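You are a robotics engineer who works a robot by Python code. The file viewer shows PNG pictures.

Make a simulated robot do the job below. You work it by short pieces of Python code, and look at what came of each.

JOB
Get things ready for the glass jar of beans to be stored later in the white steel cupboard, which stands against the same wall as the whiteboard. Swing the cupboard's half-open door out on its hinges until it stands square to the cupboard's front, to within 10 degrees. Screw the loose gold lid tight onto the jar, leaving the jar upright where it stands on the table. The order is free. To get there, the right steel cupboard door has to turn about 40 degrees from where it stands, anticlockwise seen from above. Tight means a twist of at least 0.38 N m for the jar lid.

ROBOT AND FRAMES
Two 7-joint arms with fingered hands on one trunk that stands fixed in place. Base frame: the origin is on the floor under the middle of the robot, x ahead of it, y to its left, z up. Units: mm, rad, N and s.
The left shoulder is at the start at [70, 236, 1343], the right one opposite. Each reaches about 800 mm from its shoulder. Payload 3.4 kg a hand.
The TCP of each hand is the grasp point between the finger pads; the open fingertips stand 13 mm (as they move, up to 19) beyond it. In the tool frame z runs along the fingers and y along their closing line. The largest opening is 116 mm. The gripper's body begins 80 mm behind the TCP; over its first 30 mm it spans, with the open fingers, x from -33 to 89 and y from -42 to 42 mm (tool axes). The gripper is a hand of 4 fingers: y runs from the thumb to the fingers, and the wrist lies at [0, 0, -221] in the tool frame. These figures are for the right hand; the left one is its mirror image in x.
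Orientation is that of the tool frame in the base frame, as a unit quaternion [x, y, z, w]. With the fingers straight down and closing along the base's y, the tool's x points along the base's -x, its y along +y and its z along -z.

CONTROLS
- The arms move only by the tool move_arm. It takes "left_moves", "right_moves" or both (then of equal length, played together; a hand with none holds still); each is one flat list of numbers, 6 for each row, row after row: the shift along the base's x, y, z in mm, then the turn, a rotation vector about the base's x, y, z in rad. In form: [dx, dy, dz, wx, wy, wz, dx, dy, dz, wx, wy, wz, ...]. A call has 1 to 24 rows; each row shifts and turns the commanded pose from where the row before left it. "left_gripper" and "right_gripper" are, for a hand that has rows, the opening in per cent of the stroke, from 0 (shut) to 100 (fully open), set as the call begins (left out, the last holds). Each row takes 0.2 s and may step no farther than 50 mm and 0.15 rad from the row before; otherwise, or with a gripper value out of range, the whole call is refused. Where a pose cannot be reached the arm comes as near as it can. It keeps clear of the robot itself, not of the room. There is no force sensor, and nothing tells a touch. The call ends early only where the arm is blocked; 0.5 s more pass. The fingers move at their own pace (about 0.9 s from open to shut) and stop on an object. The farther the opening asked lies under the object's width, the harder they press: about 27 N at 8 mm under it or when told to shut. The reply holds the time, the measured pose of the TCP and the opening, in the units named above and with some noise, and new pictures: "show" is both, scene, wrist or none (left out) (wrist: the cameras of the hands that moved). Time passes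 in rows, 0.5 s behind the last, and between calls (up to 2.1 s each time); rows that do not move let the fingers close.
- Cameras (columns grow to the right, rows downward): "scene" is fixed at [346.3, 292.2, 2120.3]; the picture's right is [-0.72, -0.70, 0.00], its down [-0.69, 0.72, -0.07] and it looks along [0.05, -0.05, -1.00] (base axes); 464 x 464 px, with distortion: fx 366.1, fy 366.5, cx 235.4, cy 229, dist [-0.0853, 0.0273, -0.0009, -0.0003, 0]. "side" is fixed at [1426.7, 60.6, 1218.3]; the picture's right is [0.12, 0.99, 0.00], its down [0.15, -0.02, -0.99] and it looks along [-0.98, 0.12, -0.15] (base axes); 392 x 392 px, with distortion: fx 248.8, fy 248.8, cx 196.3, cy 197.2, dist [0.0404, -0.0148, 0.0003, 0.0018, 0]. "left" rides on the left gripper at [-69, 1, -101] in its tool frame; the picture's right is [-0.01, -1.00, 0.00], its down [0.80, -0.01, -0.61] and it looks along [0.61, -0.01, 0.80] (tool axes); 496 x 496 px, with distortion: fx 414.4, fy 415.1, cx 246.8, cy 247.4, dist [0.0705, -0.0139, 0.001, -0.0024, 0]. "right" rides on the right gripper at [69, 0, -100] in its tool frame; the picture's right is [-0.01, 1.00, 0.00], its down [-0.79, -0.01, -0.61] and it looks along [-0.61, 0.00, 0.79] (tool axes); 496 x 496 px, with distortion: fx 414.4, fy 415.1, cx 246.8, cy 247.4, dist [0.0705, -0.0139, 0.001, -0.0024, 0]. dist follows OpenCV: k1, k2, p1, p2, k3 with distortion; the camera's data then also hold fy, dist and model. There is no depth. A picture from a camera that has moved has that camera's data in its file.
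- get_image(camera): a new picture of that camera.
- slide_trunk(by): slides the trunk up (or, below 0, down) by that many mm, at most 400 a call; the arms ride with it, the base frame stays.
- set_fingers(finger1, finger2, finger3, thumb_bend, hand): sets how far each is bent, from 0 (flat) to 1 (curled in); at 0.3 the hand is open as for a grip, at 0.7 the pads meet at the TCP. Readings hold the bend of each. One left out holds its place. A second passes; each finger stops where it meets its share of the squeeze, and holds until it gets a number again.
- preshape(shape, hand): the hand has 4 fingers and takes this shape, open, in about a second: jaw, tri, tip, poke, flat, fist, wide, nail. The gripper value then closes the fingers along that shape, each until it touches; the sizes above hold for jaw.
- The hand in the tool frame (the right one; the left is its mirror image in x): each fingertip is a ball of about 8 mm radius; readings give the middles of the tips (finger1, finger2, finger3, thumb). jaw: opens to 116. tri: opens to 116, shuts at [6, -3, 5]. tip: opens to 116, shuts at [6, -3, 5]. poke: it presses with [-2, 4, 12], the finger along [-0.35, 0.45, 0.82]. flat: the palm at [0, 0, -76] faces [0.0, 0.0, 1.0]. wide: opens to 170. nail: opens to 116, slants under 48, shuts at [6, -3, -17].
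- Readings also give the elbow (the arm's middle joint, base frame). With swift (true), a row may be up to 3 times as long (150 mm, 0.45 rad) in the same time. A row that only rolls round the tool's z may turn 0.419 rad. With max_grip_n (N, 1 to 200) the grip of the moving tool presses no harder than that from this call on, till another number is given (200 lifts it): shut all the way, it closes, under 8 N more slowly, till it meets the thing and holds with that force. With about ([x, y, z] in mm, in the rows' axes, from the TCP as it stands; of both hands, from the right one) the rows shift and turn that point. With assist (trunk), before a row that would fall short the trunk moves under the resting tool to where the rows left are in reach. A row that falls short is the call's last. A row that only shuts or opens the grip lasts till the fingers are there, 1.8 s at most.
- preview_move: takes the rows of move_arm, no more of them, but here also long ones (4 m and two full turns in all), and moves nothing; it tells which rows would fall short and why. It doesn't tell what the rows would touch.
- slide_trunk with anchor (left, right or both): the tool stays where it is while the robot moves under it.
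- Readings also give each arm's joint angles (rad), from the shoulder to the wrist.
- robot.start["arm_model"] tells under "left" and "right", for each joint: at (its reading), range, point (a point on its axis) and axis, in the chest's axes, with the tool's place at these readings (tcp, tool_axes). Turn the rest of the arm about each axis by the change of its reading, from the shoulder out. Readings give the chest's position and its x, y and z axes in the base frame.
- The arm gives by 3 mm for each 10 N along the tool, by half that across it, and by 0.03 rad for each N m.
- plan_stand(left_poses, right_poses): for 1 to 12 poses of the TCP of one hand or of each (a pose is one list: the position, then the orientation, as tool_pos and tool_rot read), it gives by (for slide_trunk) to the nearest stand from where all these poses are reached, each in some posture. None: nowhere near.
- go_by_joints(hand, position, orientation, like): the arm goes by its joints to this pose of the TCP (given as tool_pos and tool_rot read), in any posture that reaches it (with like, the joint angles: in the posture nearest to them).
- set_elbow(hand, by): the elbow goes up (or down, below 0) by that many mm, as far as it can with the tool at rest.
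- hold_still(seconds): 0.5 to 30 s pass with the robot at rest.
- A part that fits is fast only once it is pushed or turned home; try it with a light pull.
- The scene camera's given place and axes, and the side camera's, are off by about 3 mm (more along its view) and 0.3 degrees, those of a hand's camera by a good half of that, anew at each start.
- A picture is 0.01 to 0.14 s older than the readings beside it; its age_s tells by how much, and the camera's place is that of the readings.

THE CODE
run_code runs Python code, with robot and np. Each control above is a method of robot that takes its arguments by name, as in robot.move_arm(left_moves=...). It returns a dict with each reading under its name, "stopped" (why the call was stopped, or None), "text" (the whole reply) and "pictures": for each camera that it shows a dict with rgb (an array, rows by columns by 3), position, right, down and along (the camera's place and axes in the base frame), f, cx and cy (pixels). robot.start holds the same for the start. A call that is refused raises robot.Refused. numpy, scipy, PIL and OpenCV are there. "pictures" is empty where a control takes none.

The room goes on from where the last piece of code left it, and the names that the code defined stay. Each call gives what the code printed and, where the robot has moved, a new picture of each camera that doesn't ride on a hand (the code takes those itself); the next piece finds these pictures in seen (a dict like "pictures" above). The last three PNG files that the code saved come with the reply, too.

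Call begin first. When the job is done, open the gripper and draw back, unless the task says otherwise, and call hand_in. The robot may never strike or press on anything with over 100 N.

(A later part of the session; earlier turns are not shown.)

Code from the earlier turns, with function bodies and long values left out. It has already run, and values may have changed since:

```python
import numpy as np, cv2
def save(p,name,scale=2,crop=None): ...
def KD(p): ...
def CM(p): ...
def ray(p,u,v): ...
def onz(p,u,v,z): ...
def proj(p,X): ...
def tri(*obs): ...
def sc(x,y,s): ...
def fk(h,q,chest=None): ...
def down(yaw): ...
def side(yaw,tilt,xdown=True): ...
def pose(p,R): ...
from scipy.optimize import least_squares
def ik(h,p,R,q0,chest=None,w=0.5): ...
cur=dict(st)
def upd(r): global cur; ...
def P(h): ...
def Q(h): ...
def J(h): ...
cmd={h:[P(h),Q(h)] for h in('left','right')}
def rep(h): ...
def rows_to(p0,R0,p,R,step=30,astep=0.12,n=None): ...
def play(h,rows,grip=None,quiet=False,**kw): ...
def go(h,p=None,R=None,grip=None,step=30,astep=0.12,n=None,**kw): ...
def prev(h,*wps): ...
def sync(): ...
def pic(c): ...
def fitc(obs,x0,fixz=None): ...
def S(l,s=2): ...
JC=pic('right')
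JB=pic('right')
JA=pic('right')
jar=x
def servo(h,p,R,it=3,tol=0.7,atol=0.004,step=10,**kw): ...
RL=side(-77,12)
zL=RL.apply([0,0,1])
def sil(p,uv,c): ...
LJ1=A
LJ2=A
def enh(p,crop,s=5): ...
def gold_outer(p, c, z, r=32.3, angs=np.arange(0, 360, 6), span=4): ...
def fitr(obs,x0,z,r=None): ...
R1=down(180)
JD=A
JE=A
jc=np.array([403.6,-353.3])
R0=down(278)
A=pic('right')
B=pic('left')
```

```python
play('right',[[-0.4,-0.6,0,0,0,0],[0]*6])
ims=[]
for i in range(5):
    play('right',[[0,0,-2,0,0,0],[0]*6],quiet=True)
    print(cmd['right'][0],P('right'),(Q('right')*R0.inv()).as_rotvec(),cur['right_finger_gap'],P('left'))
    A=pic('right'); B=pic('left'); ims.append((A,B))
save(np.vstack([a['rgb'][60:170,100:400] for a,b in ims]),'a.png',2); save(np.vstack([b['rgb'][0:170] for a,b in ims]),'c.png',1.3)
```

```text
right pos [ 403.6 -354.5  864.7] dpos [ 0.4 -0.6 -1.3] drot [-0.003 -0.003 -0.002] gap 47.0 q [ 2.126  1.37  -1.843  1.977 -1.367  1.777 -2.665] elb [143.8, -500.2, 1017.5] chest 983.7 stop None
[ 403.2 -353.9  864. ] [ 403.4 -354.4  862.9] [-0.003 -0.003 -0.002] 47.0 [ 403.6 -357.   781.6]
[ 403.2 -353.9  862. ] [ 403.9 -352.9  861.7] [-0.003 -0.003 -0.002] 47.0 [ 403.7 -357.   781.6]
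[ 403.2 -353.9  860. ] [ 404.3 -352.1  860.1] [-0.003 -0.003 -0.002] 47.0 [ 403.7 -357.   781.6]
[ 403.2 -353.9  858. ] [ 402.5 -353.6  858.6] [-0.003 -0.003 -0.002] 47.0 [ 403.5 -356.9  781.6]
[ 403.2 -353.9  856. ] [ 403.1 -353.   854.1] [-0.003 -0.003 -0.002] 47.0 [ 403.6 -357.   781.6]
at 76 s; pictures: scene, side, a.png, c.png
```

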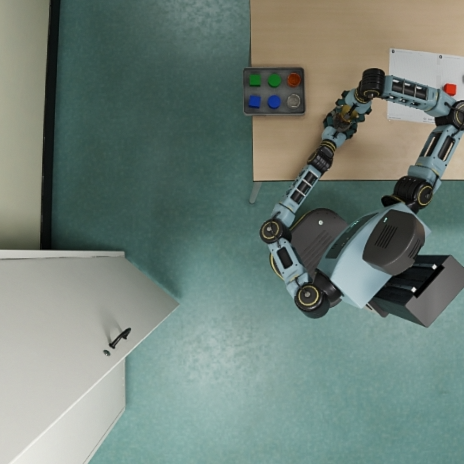

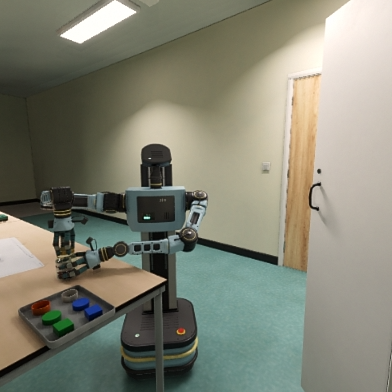

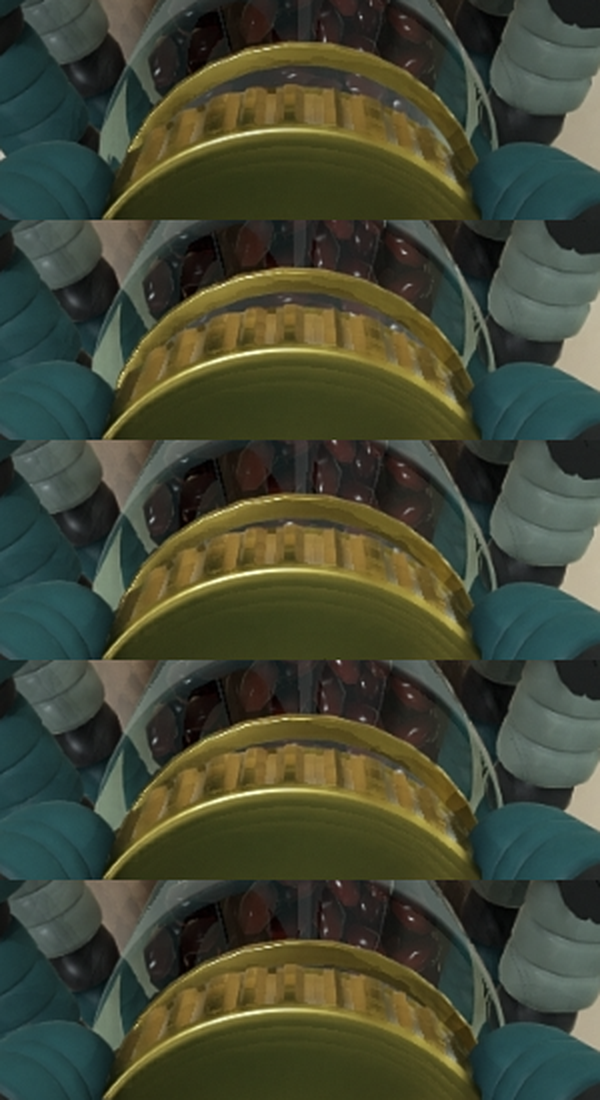

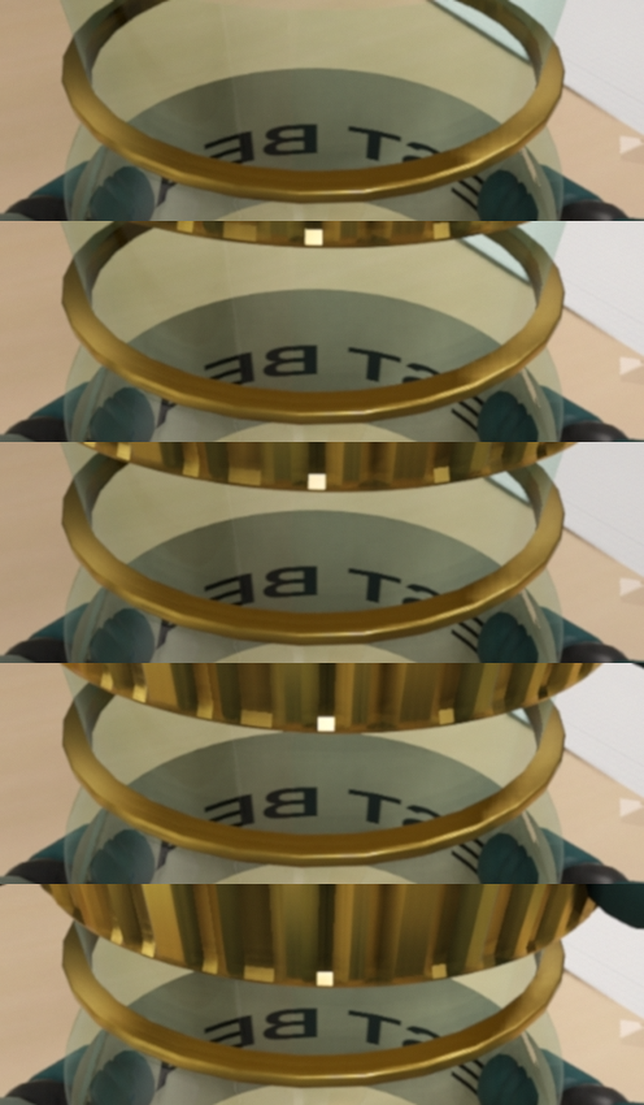

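```python
ims=[]
for i in range(3):
    play('right',[[0.8 if i==0 else 0,0,-1.5,0,0,0],[0]*6],quiet=True)
    print(cmd['right'][0],P('right'),(Q('right')*R0.inv()).as_rotvec(),cur['right_finger_gap'],P('left'))
    A=pic('right'); B=pic('left'); ims.append((A,B))
save(np.vstack([a['rgb'][60:330,100:400] for a,b in ims]),'a.png',1.5); save(np.vstack([b['rgb'][0:170] for a,b in ims]),'c.png',2)
```

```text
[ 404.  -353.9  854.5] [ 403.3 -352.5  853.8] [-0.003 -0.003 -0.002] 47.0 [ 403.7 -356.9  781.6]
[ 404.  -353.9  853. ] [ 403.2 -352.4  852.5] [-0.    -0.    -0.002] 47.0 [ 403.4 -357.4  780.8]
[ 404.  -353.9  851.5] [ 403.  -352.9  852.3] [-0.001 -0.002 -0.002] 47.0 [ 403.4 -357.6  780.6]
at 79 s; pictures: scene, side, a.png, c.png
```

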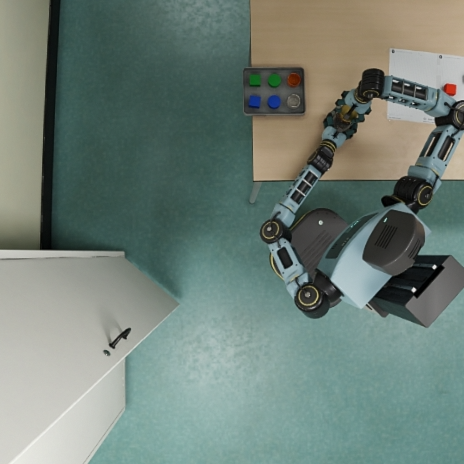

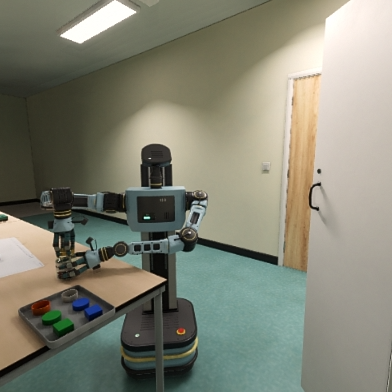

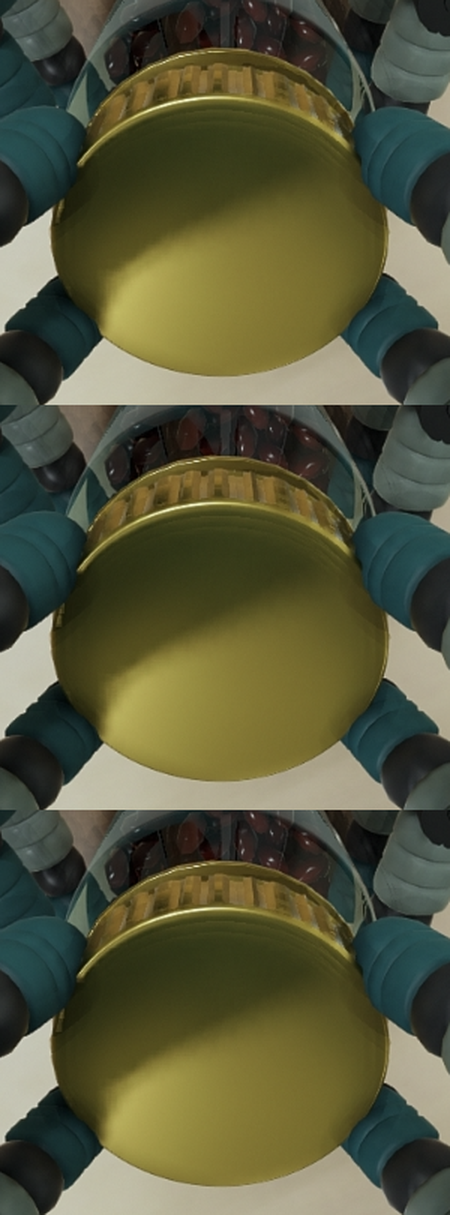

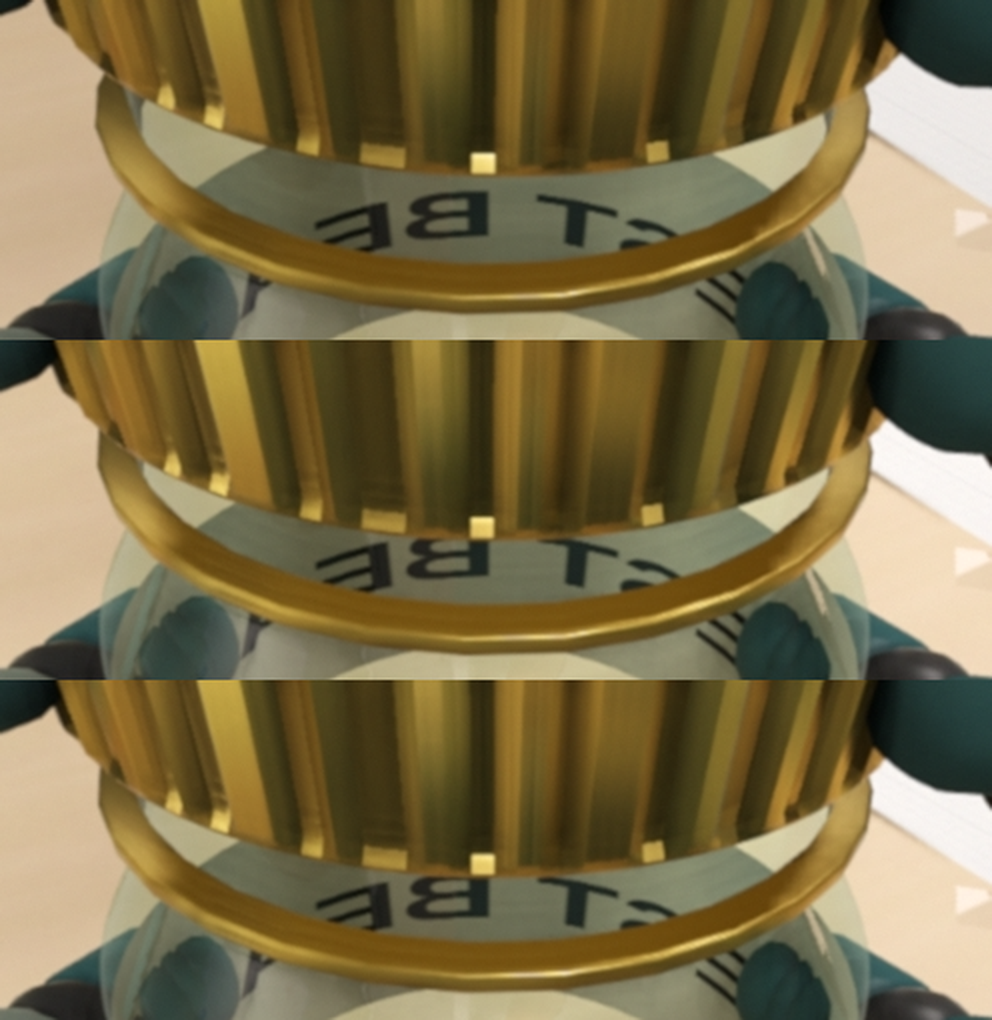

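```python
def yawof(h='right'):
    x=Q(h).apply([1,0,0]); return (np.degrees(np.arctan2(-x[1],-x[0])))%360
log=[]
def turn(deg,dz=0.,n=None,**kw):
    n=n or max(1,int(np.ceil(abs(deg)/7.5)))
    r=play('right',[[0,0,dz/n,0,0,-np.radians(deg)/n]]*n,quiet=True,**kw)
    e=(Q('right')*cmd['right'][1].inv()).as_rotvec()
    print('yaw %.1f'%yawof(),'cmdz %.1f'%cmd['right'][0][2],P('right'),e,'gap',cur['right_finger_gap'],'q7',J('right')[6],'| L',P('left'),(Q('left')*RL.inv()).as_rotvec(),cur['left_finger_gap'])
    A=pic('right'); B=pic('left'); log.append((yawof(),A,B)); return r
def sheet(ls):
    save(np.vstack([np.hstack([a['rgb'][80:190,120:380],cv2.resize(b['rgb'][0:210],(260,110),interpolation=cv2.INTER_AREA)]) for y,a,b in ls]),'a.png',2)
turn(0,-0.7)
for i in range(4):
    if turn(30,-0.25)['stopped']: break
sheet(log)
```

```text
yaw 277.9 cmdz 850.8 [ 403.3 -352.8  852.3] [-0.    -0.    -0.002] gap 47.0 q7 -2.665 | L [ 403.4 -357.5  780.6] [ 0.008  0.001 -0.001] 63.6
yaw 248.5 cmdz 850.5 [ 404.  -353.5  852.4] [-0.003  0.001  0.009] gap 47.0 q7 -2.152 | L [ 403.3 -357.4  780.7] [ 0.008  0.004 -0.003] 63.6
yaw 218.2 cmdz 850.3 [ 404.2 -354.   852.1] [ 0.003 -0.001  0.003] gap 47.0 q7 -1.63 | L [ 403.2 -357.5  780.5] [ 0.008  0.002 -0.005] 63.6
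yaw 188.1 cmdz 850.0 [ 403.6 -352.2  851.7] [-0.006 -0.002  0.003] gap 46.9 q7 -1.1 | L [ 403.  -357.   780.8] [ 0.007  0.003 -0.004] 63.3
yaw 158.2 cmdz 849.8 [ 404.1 -352.4  851.3] [-0.006 -0.001  0.004] gap 46.9 q7 -0.578 | L [ 403.1 -356.9  780.8] [ 0.008  0.004 -0.003] 63.3
at 85 s; pictures: scene, side, a.png
```

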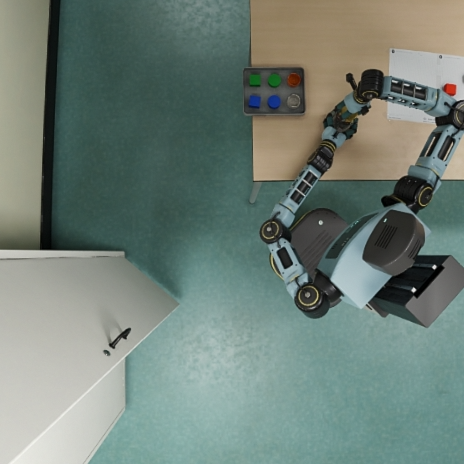

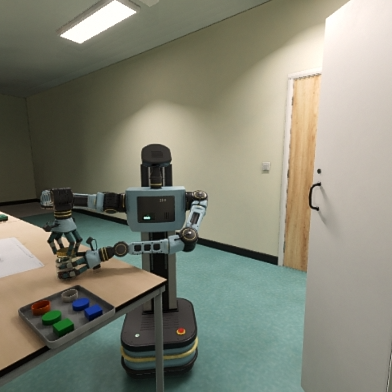

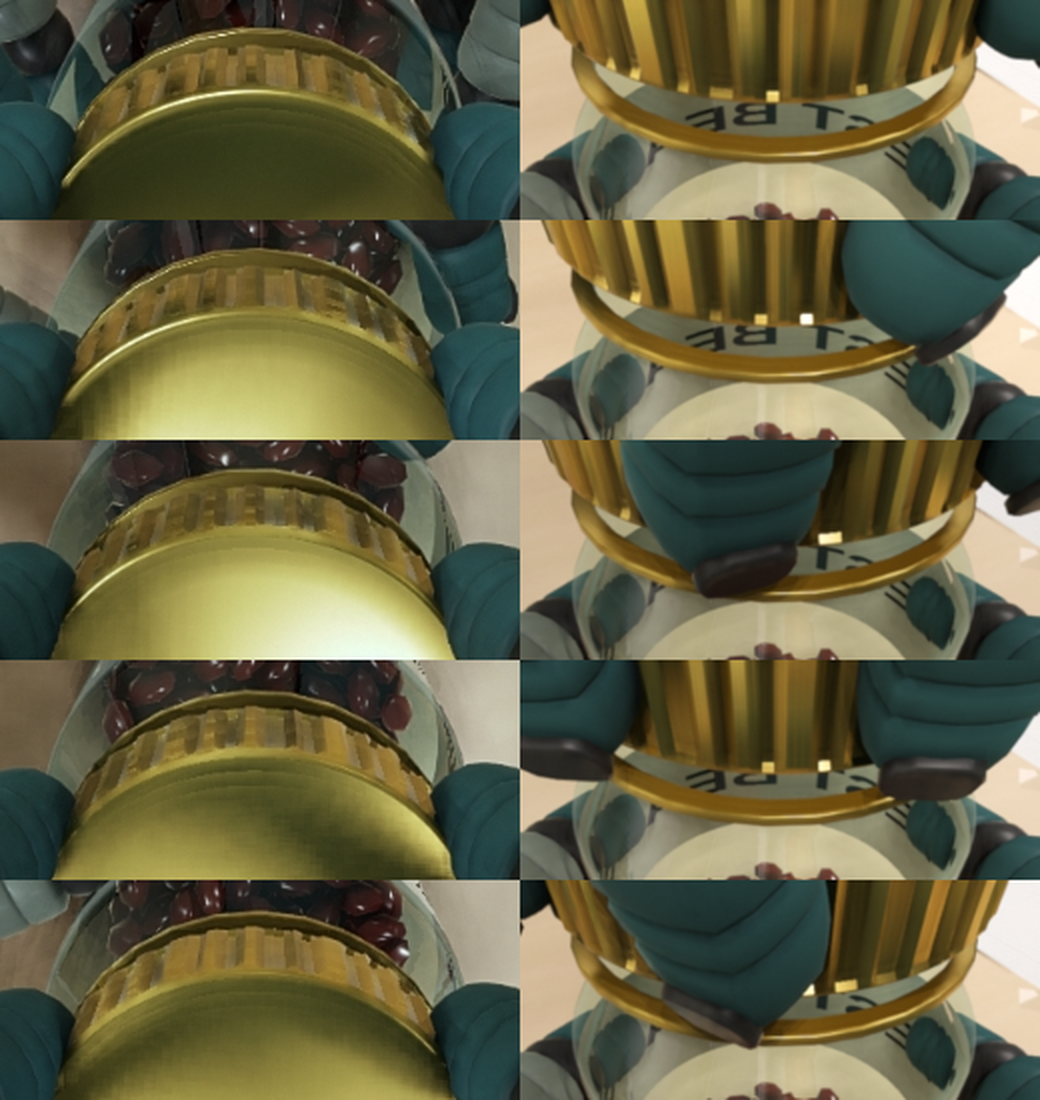

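```python
log=[]
for i in range(5):
    if turn(30,-0.25)['stopped']: break
    if (Q('right')*cmd['right'][1].inv()).as_rotvec()[2]>0.018: break
sheet(log)
```

```text
yaw 128.3 cmdz 849.5 [ 404.5 -353.7  851.1] [-0.004 -0.003  0.005] gap 46.9 q7 -0.056 | L [ 403.  -357.   780.7] [ 0.007  0.002 -0.002] 63.6
yaw 98.4 cmdz 849.3 [ 404.2 -353.5  850.9] [-0.002  0.001  0.006] gap 46.8 q7 0.466 | L [ 402.7 -356.6  780.8] [ 0.008  0.004 -0.003] 63.6
yaw 68.2 cmdz 849.0 [ 404.1 -353.3  849.8] [0.001 0.003 0.004] gap 46.8 q7 0.991 | L [ 402.7 -356.7  780.6] [ 0.009  0.005 -0.004] 63.6
yaw 38.2 cmdz 848.8 [ 404.1 -353.4  849.4] [0.001 0.004 0.003] gap 46.8 q7 1.51 | L [ 402.9 -356.7  780.6] [ 0.009  0.003 -0.002] 63.6
yaw 9.6 cmdz 848.5 [ 402.3 -353.8  850.5] [-0.002 -0.     0.028] gap 47.2 q7 2.018 | L [ 402.2 -356.6  780.4] [ 0.007  0.002 -0.016] 63.6
at 93 s; pictures: scene, side, a.png
```

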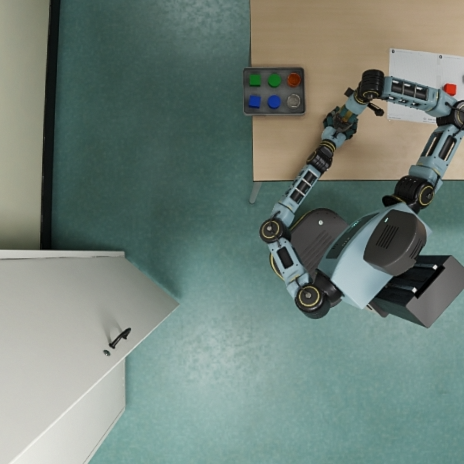

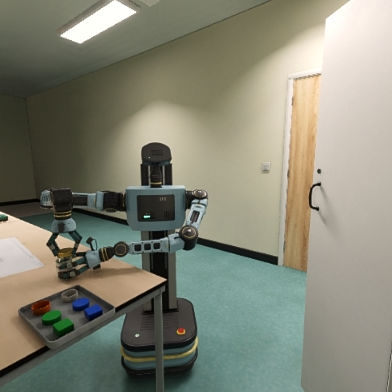

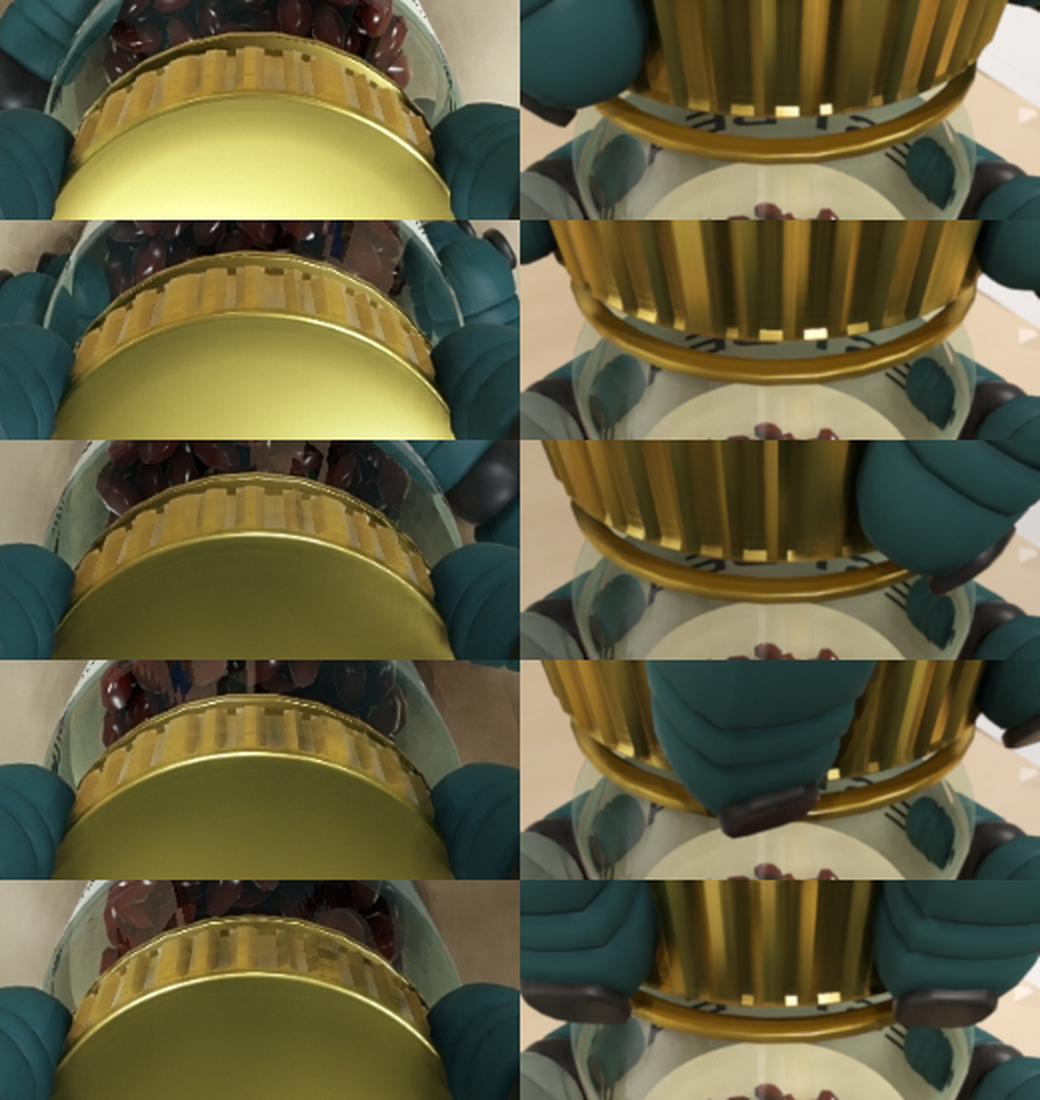

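```python
log=log[-2:]
turn(3,0)
turn(3,0)
print(cur['right_fingertips'],cur['left_fingertips'])
save(np.vstack([a['rgb'][90:170,140:360] for y,a,b in log]),'a.png',4)
save(np.vstack([b['rgb'][60:260,40:460] for y,a,b in log]),'c.png',1.6)
```

```text
yaw 6.4 cmdz 848.5 [ 402.6 -353.4  850.4] [0.002 0.    0.025] gap 47.2 q7 2.072 | L [ 402.4 -356.3  780.4] [ 0.007  0.002 -0.016] 63.4
yaw 3.7 cmdz 848.5 [ 402.9 -352.   849.5] [0.    0.    0.029] gap 47.3 q7 2.121 | L [ 402.6 -356.2  780.4] [ 0.006  0.003 -0.017] 63.3
[[19.0, 31.5, 3.6], [-18.9, 32.2, 5.2], [-18.7, -31.4, 3.6], [18.4, -31.0, 4.7]] [[-19.0, 42.5, 5.0], [19.3, 41.0, 4.3], [19.2, -39.8, 4.5], [-17.6, -39.6, 4.1]]
at 94 s; pictures: scene, side, a.png, c.png
```

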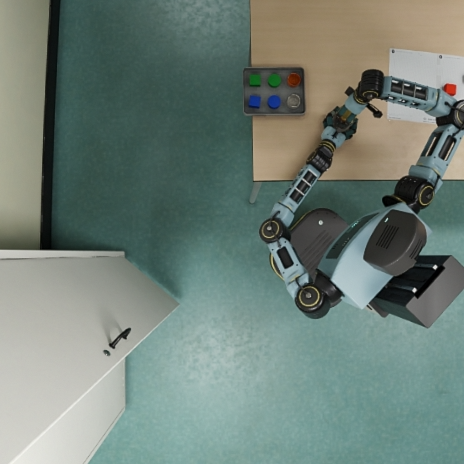

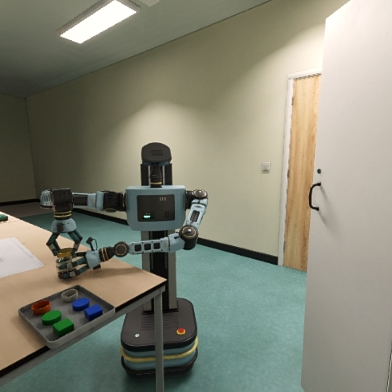

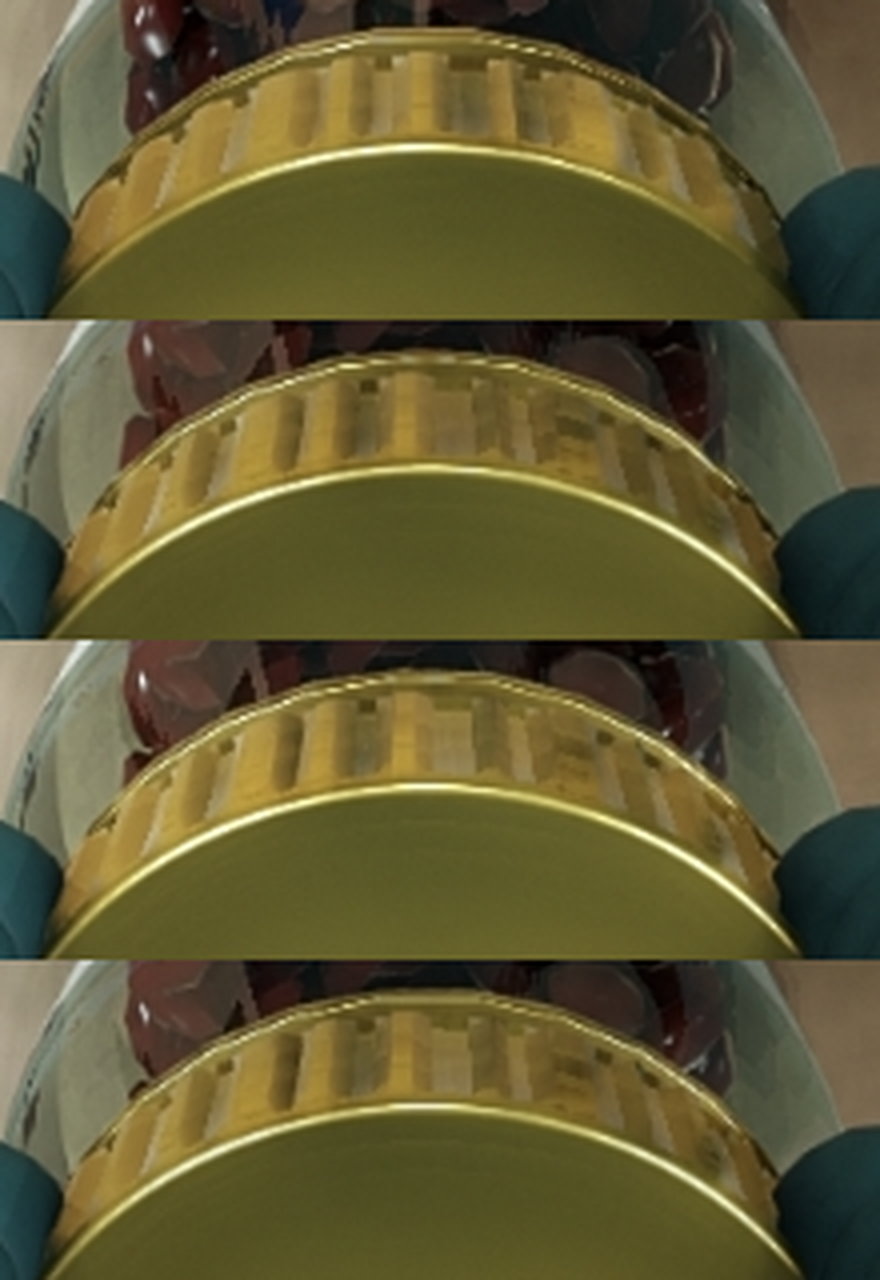

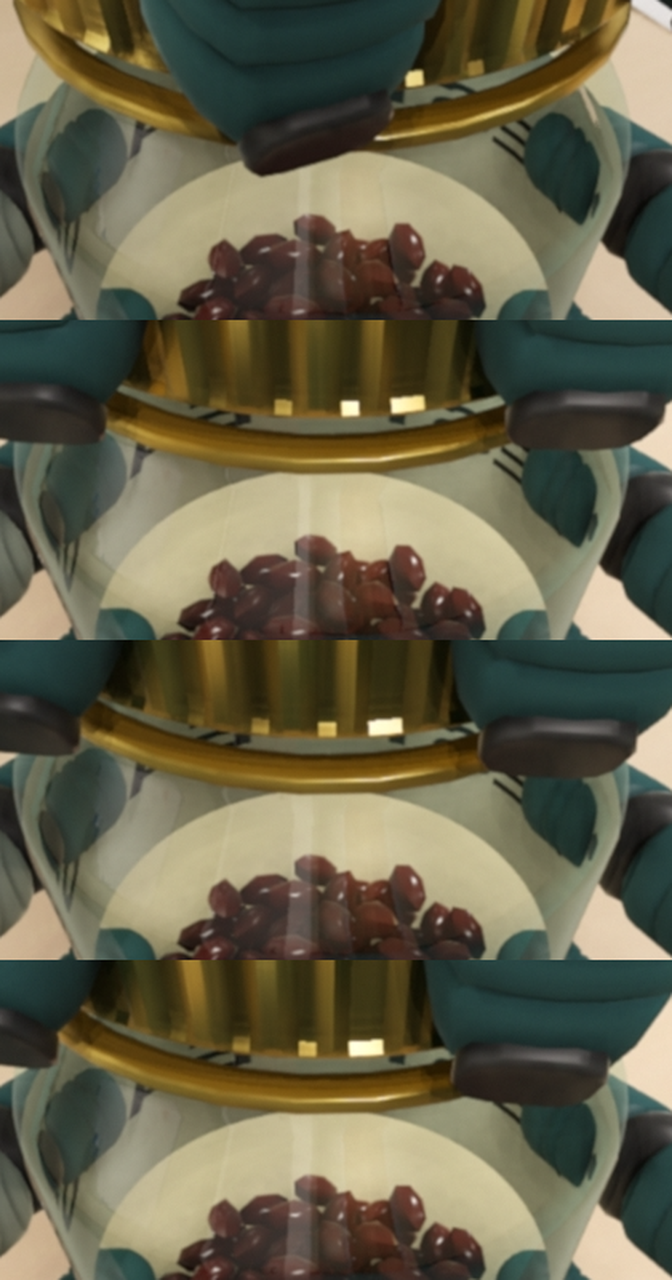

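```python
log=log[-1:]
for i in range(4):
    if turn(4,0)['stopped']: break
    if (Q('right')*cmd['right'][1].inv()).as_rotvec()[2]>0.042: break
save(np.vstack([a['rgb'][90:160,140:360] for y,a,b in log]),'a.png',4)
save(np.vstack([b['rgb'][60:230,40:460] for y,a,b in log]),'c.png',1.6)
save(pic('side'),'b.png',8,(30,190,150,300))
```

```text
yaw 0.5 cmdz 848.5 [ 402.5 -351.9  849.5] [0.    0.    0.043] gap 47.7 q7 2.175 | L [ 402.3 -356.1  780.2] [ 0.012  0.003 -0.029] 63.1
at 95 s; pictures: scene, side, a.png, c.png, b.png
```

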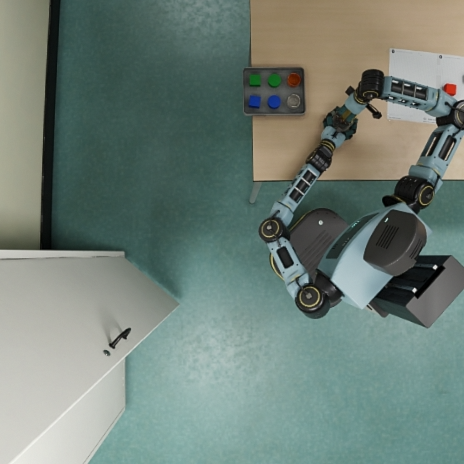

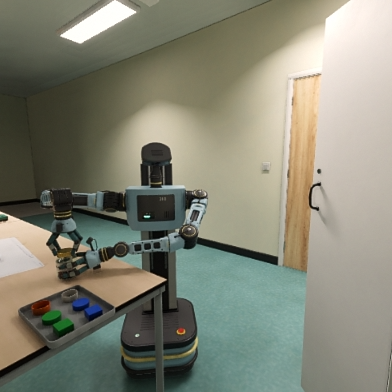

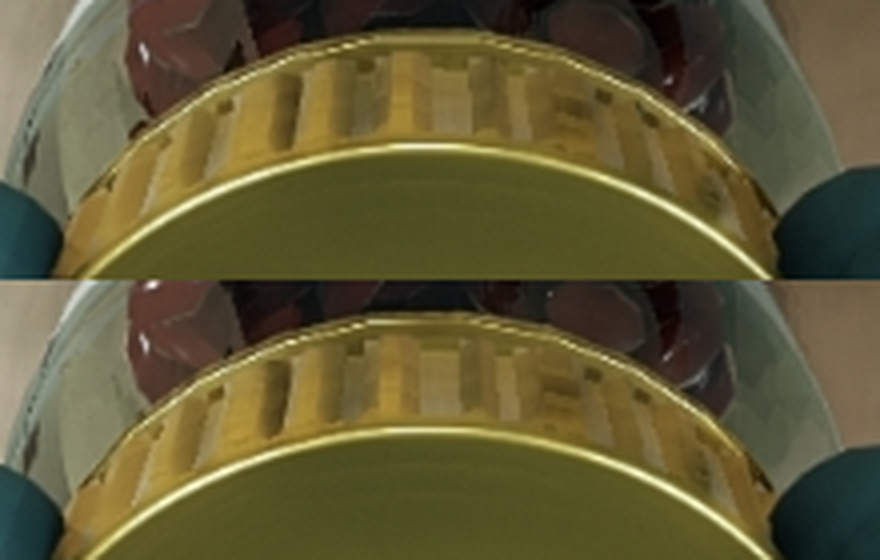

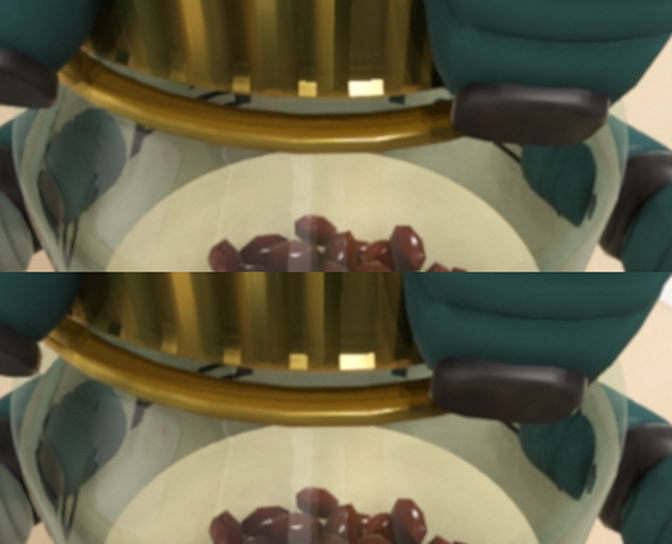

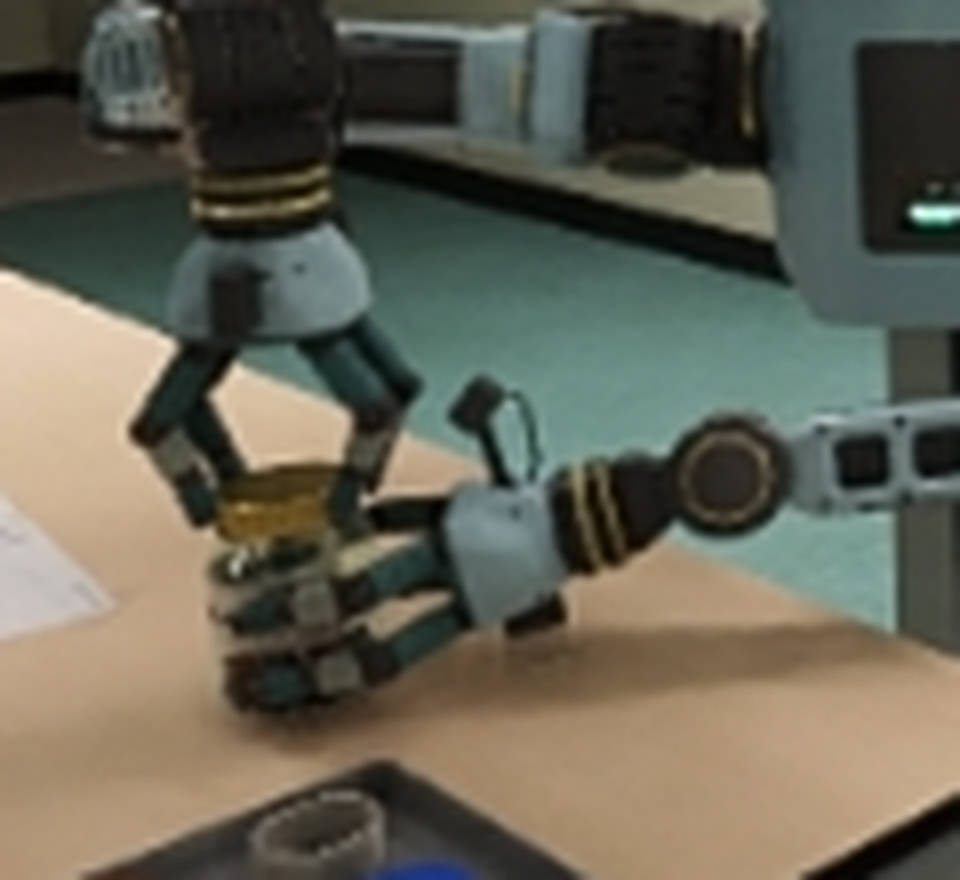

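```python
Bt=pic('left')
play('right',[[0]*6]*4,grip=60)
rep('left')
play('right',[[0,0,10,0,0,0]]*4+[[0,0,20,0,0,0]]*2)
A=pic('right'); B=pic('left'); save(A,'a.png',2); save(np.vstack([Bt['rgb'][:200],B['rgb'][:200]]),'c.png',2)
```

```text
right pos [ 405.1 -352.4  845.8] dpos [ 1.1   1.5  -2.75] drot [ 0.004 -0.002 -0.001] gap 68.9 q [ 2.103  1.389 -1.89   2.002 -1.401  1.716  2.215] elb [141.0, -500.2, 1021.3] chest 989.9 stop None
left pos [ 403.9 -358.7  779.9] dpos [-0.06  -0.941 -0.476] drot [ 0.004 -0.001  0.001] gap 62.9 q [ 0.939 -0.211 -1.447  1.251 -2.52   0.253 -1.286] elb [281.9, 150.3, 837.6] chest 989.9 stop None
right pos [ 402.7 -353.2  927.7] dpos [-1.3   0.7  -0.85] drot [ 0.004 -0.     0.003] gap 68.9 q [ 2.21   1.3   -1.763  1.876 -1.272  1.918  2.218] elb [150.8, -492.5, 1038.9] chest 983.8 stop None
at 99 s; pictures: scene, side, a.png, c.png
```

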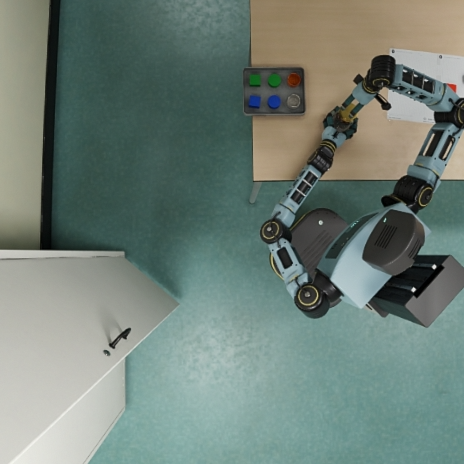

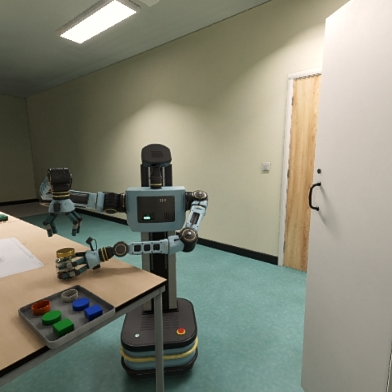

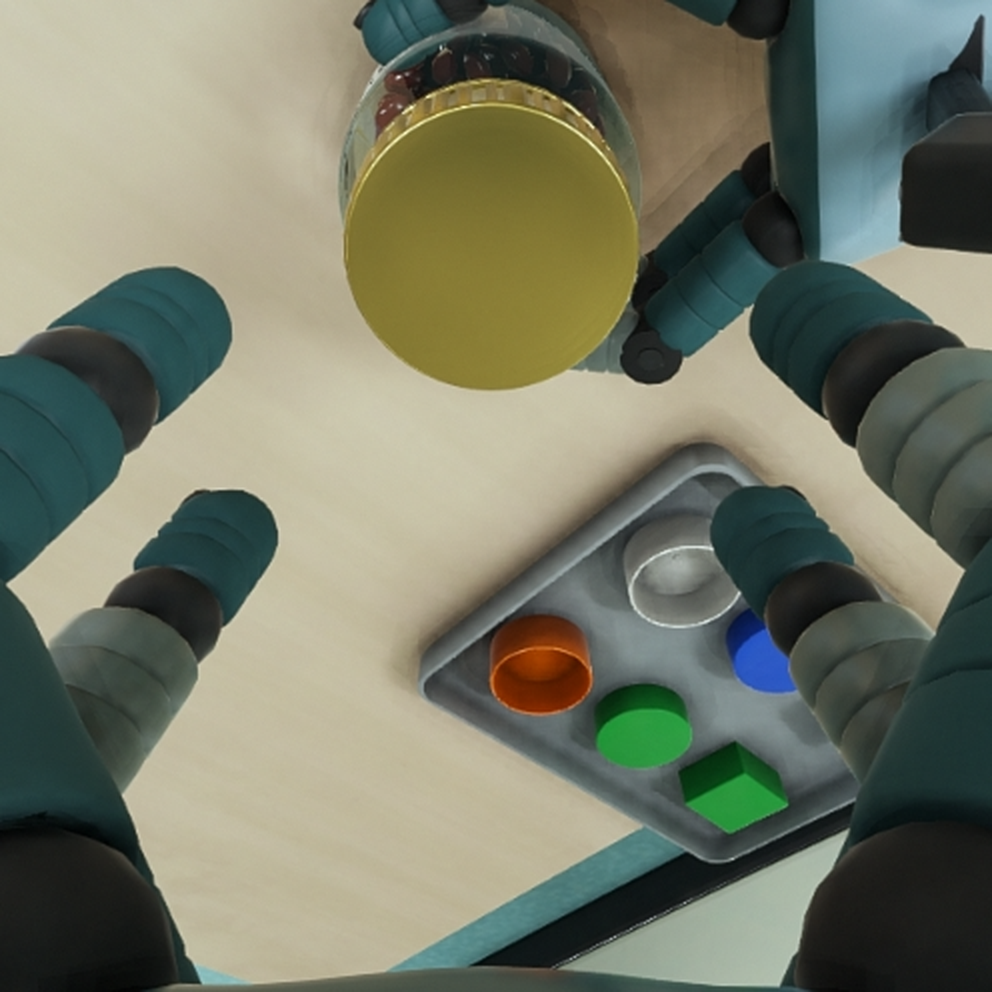

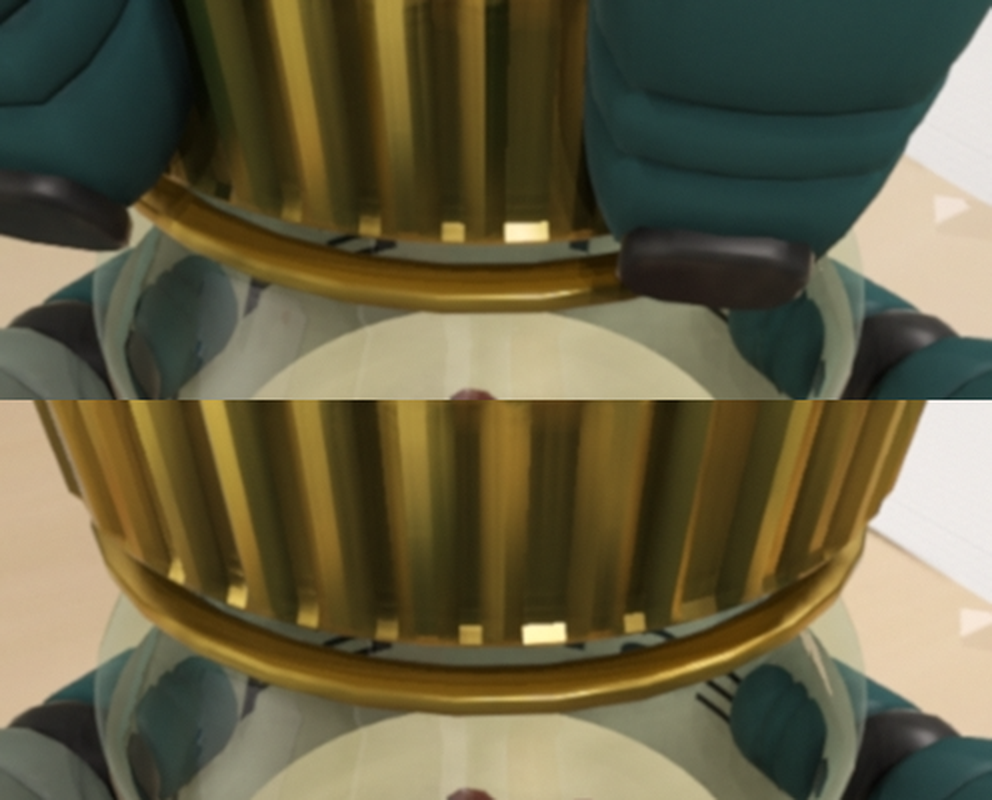

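```python
play('left',[[0]*6]*3,grip=0,max_grip_n=10)
play('left',[[0]*6]*5,grip=100)
go('left',cmd['left'][0]-75*zL,RL,step=15)
B=pic('left'); save(B,'c.png',2); LF=B
go('left',[400,-150,880],RL,step=25)
A=pic('right'); save(A,'a.png',2); save(pic('side'),'b.png',8,(30,220,150,310))
```

```text
left pos [ 404.1 -358.8  779.7] dpos [ 0.14  -1.041 -0.676] drot [ 0.004 -0.001  0.001] gap 65.0 q [ 0.948 -0.209 -1.442  1.264 -2.517  0.267 -1.281] elb [286.9, 148.0, 834.1] chest 983.8 stop None
left pos [ 404.  -358.9  779.8] dpos [ 0.04  -1.141 -0.576] drot [ 0.004 -0.001  0.001] gap 115.7 q [ 0.946 -0.209 -1.44   1.264 -2.52   0.265 -1.283] elb [283.5, 150.4, 832.4] chest 983.8 stop None
left pos [ 386.8 -284.9  798.4] dpos [-0.657  1.378  2.43 ] drot [ 0.003 -0.002  0.003] gap 115.7 q [ 0.867  0.063 -1.37   1.669 -2.585  0.407 -1.255] elb [281.3, 225.8, 811.6] chest 983.8 stop None
left pos [ 401.8 -150.7  881.4] dpos [ 1.8 -0.7  1.4] drot [ 0.003 -0.002  0.003] gap 115.7 q [ 1.1    0.557 -1.307  2.114 -2.217  0.431 -1.271] elb [292.4, 360.6, 877.4] chest 982.2 stop None
at 105 s; pictures: scene, side, c.png, a.png, b.png
```

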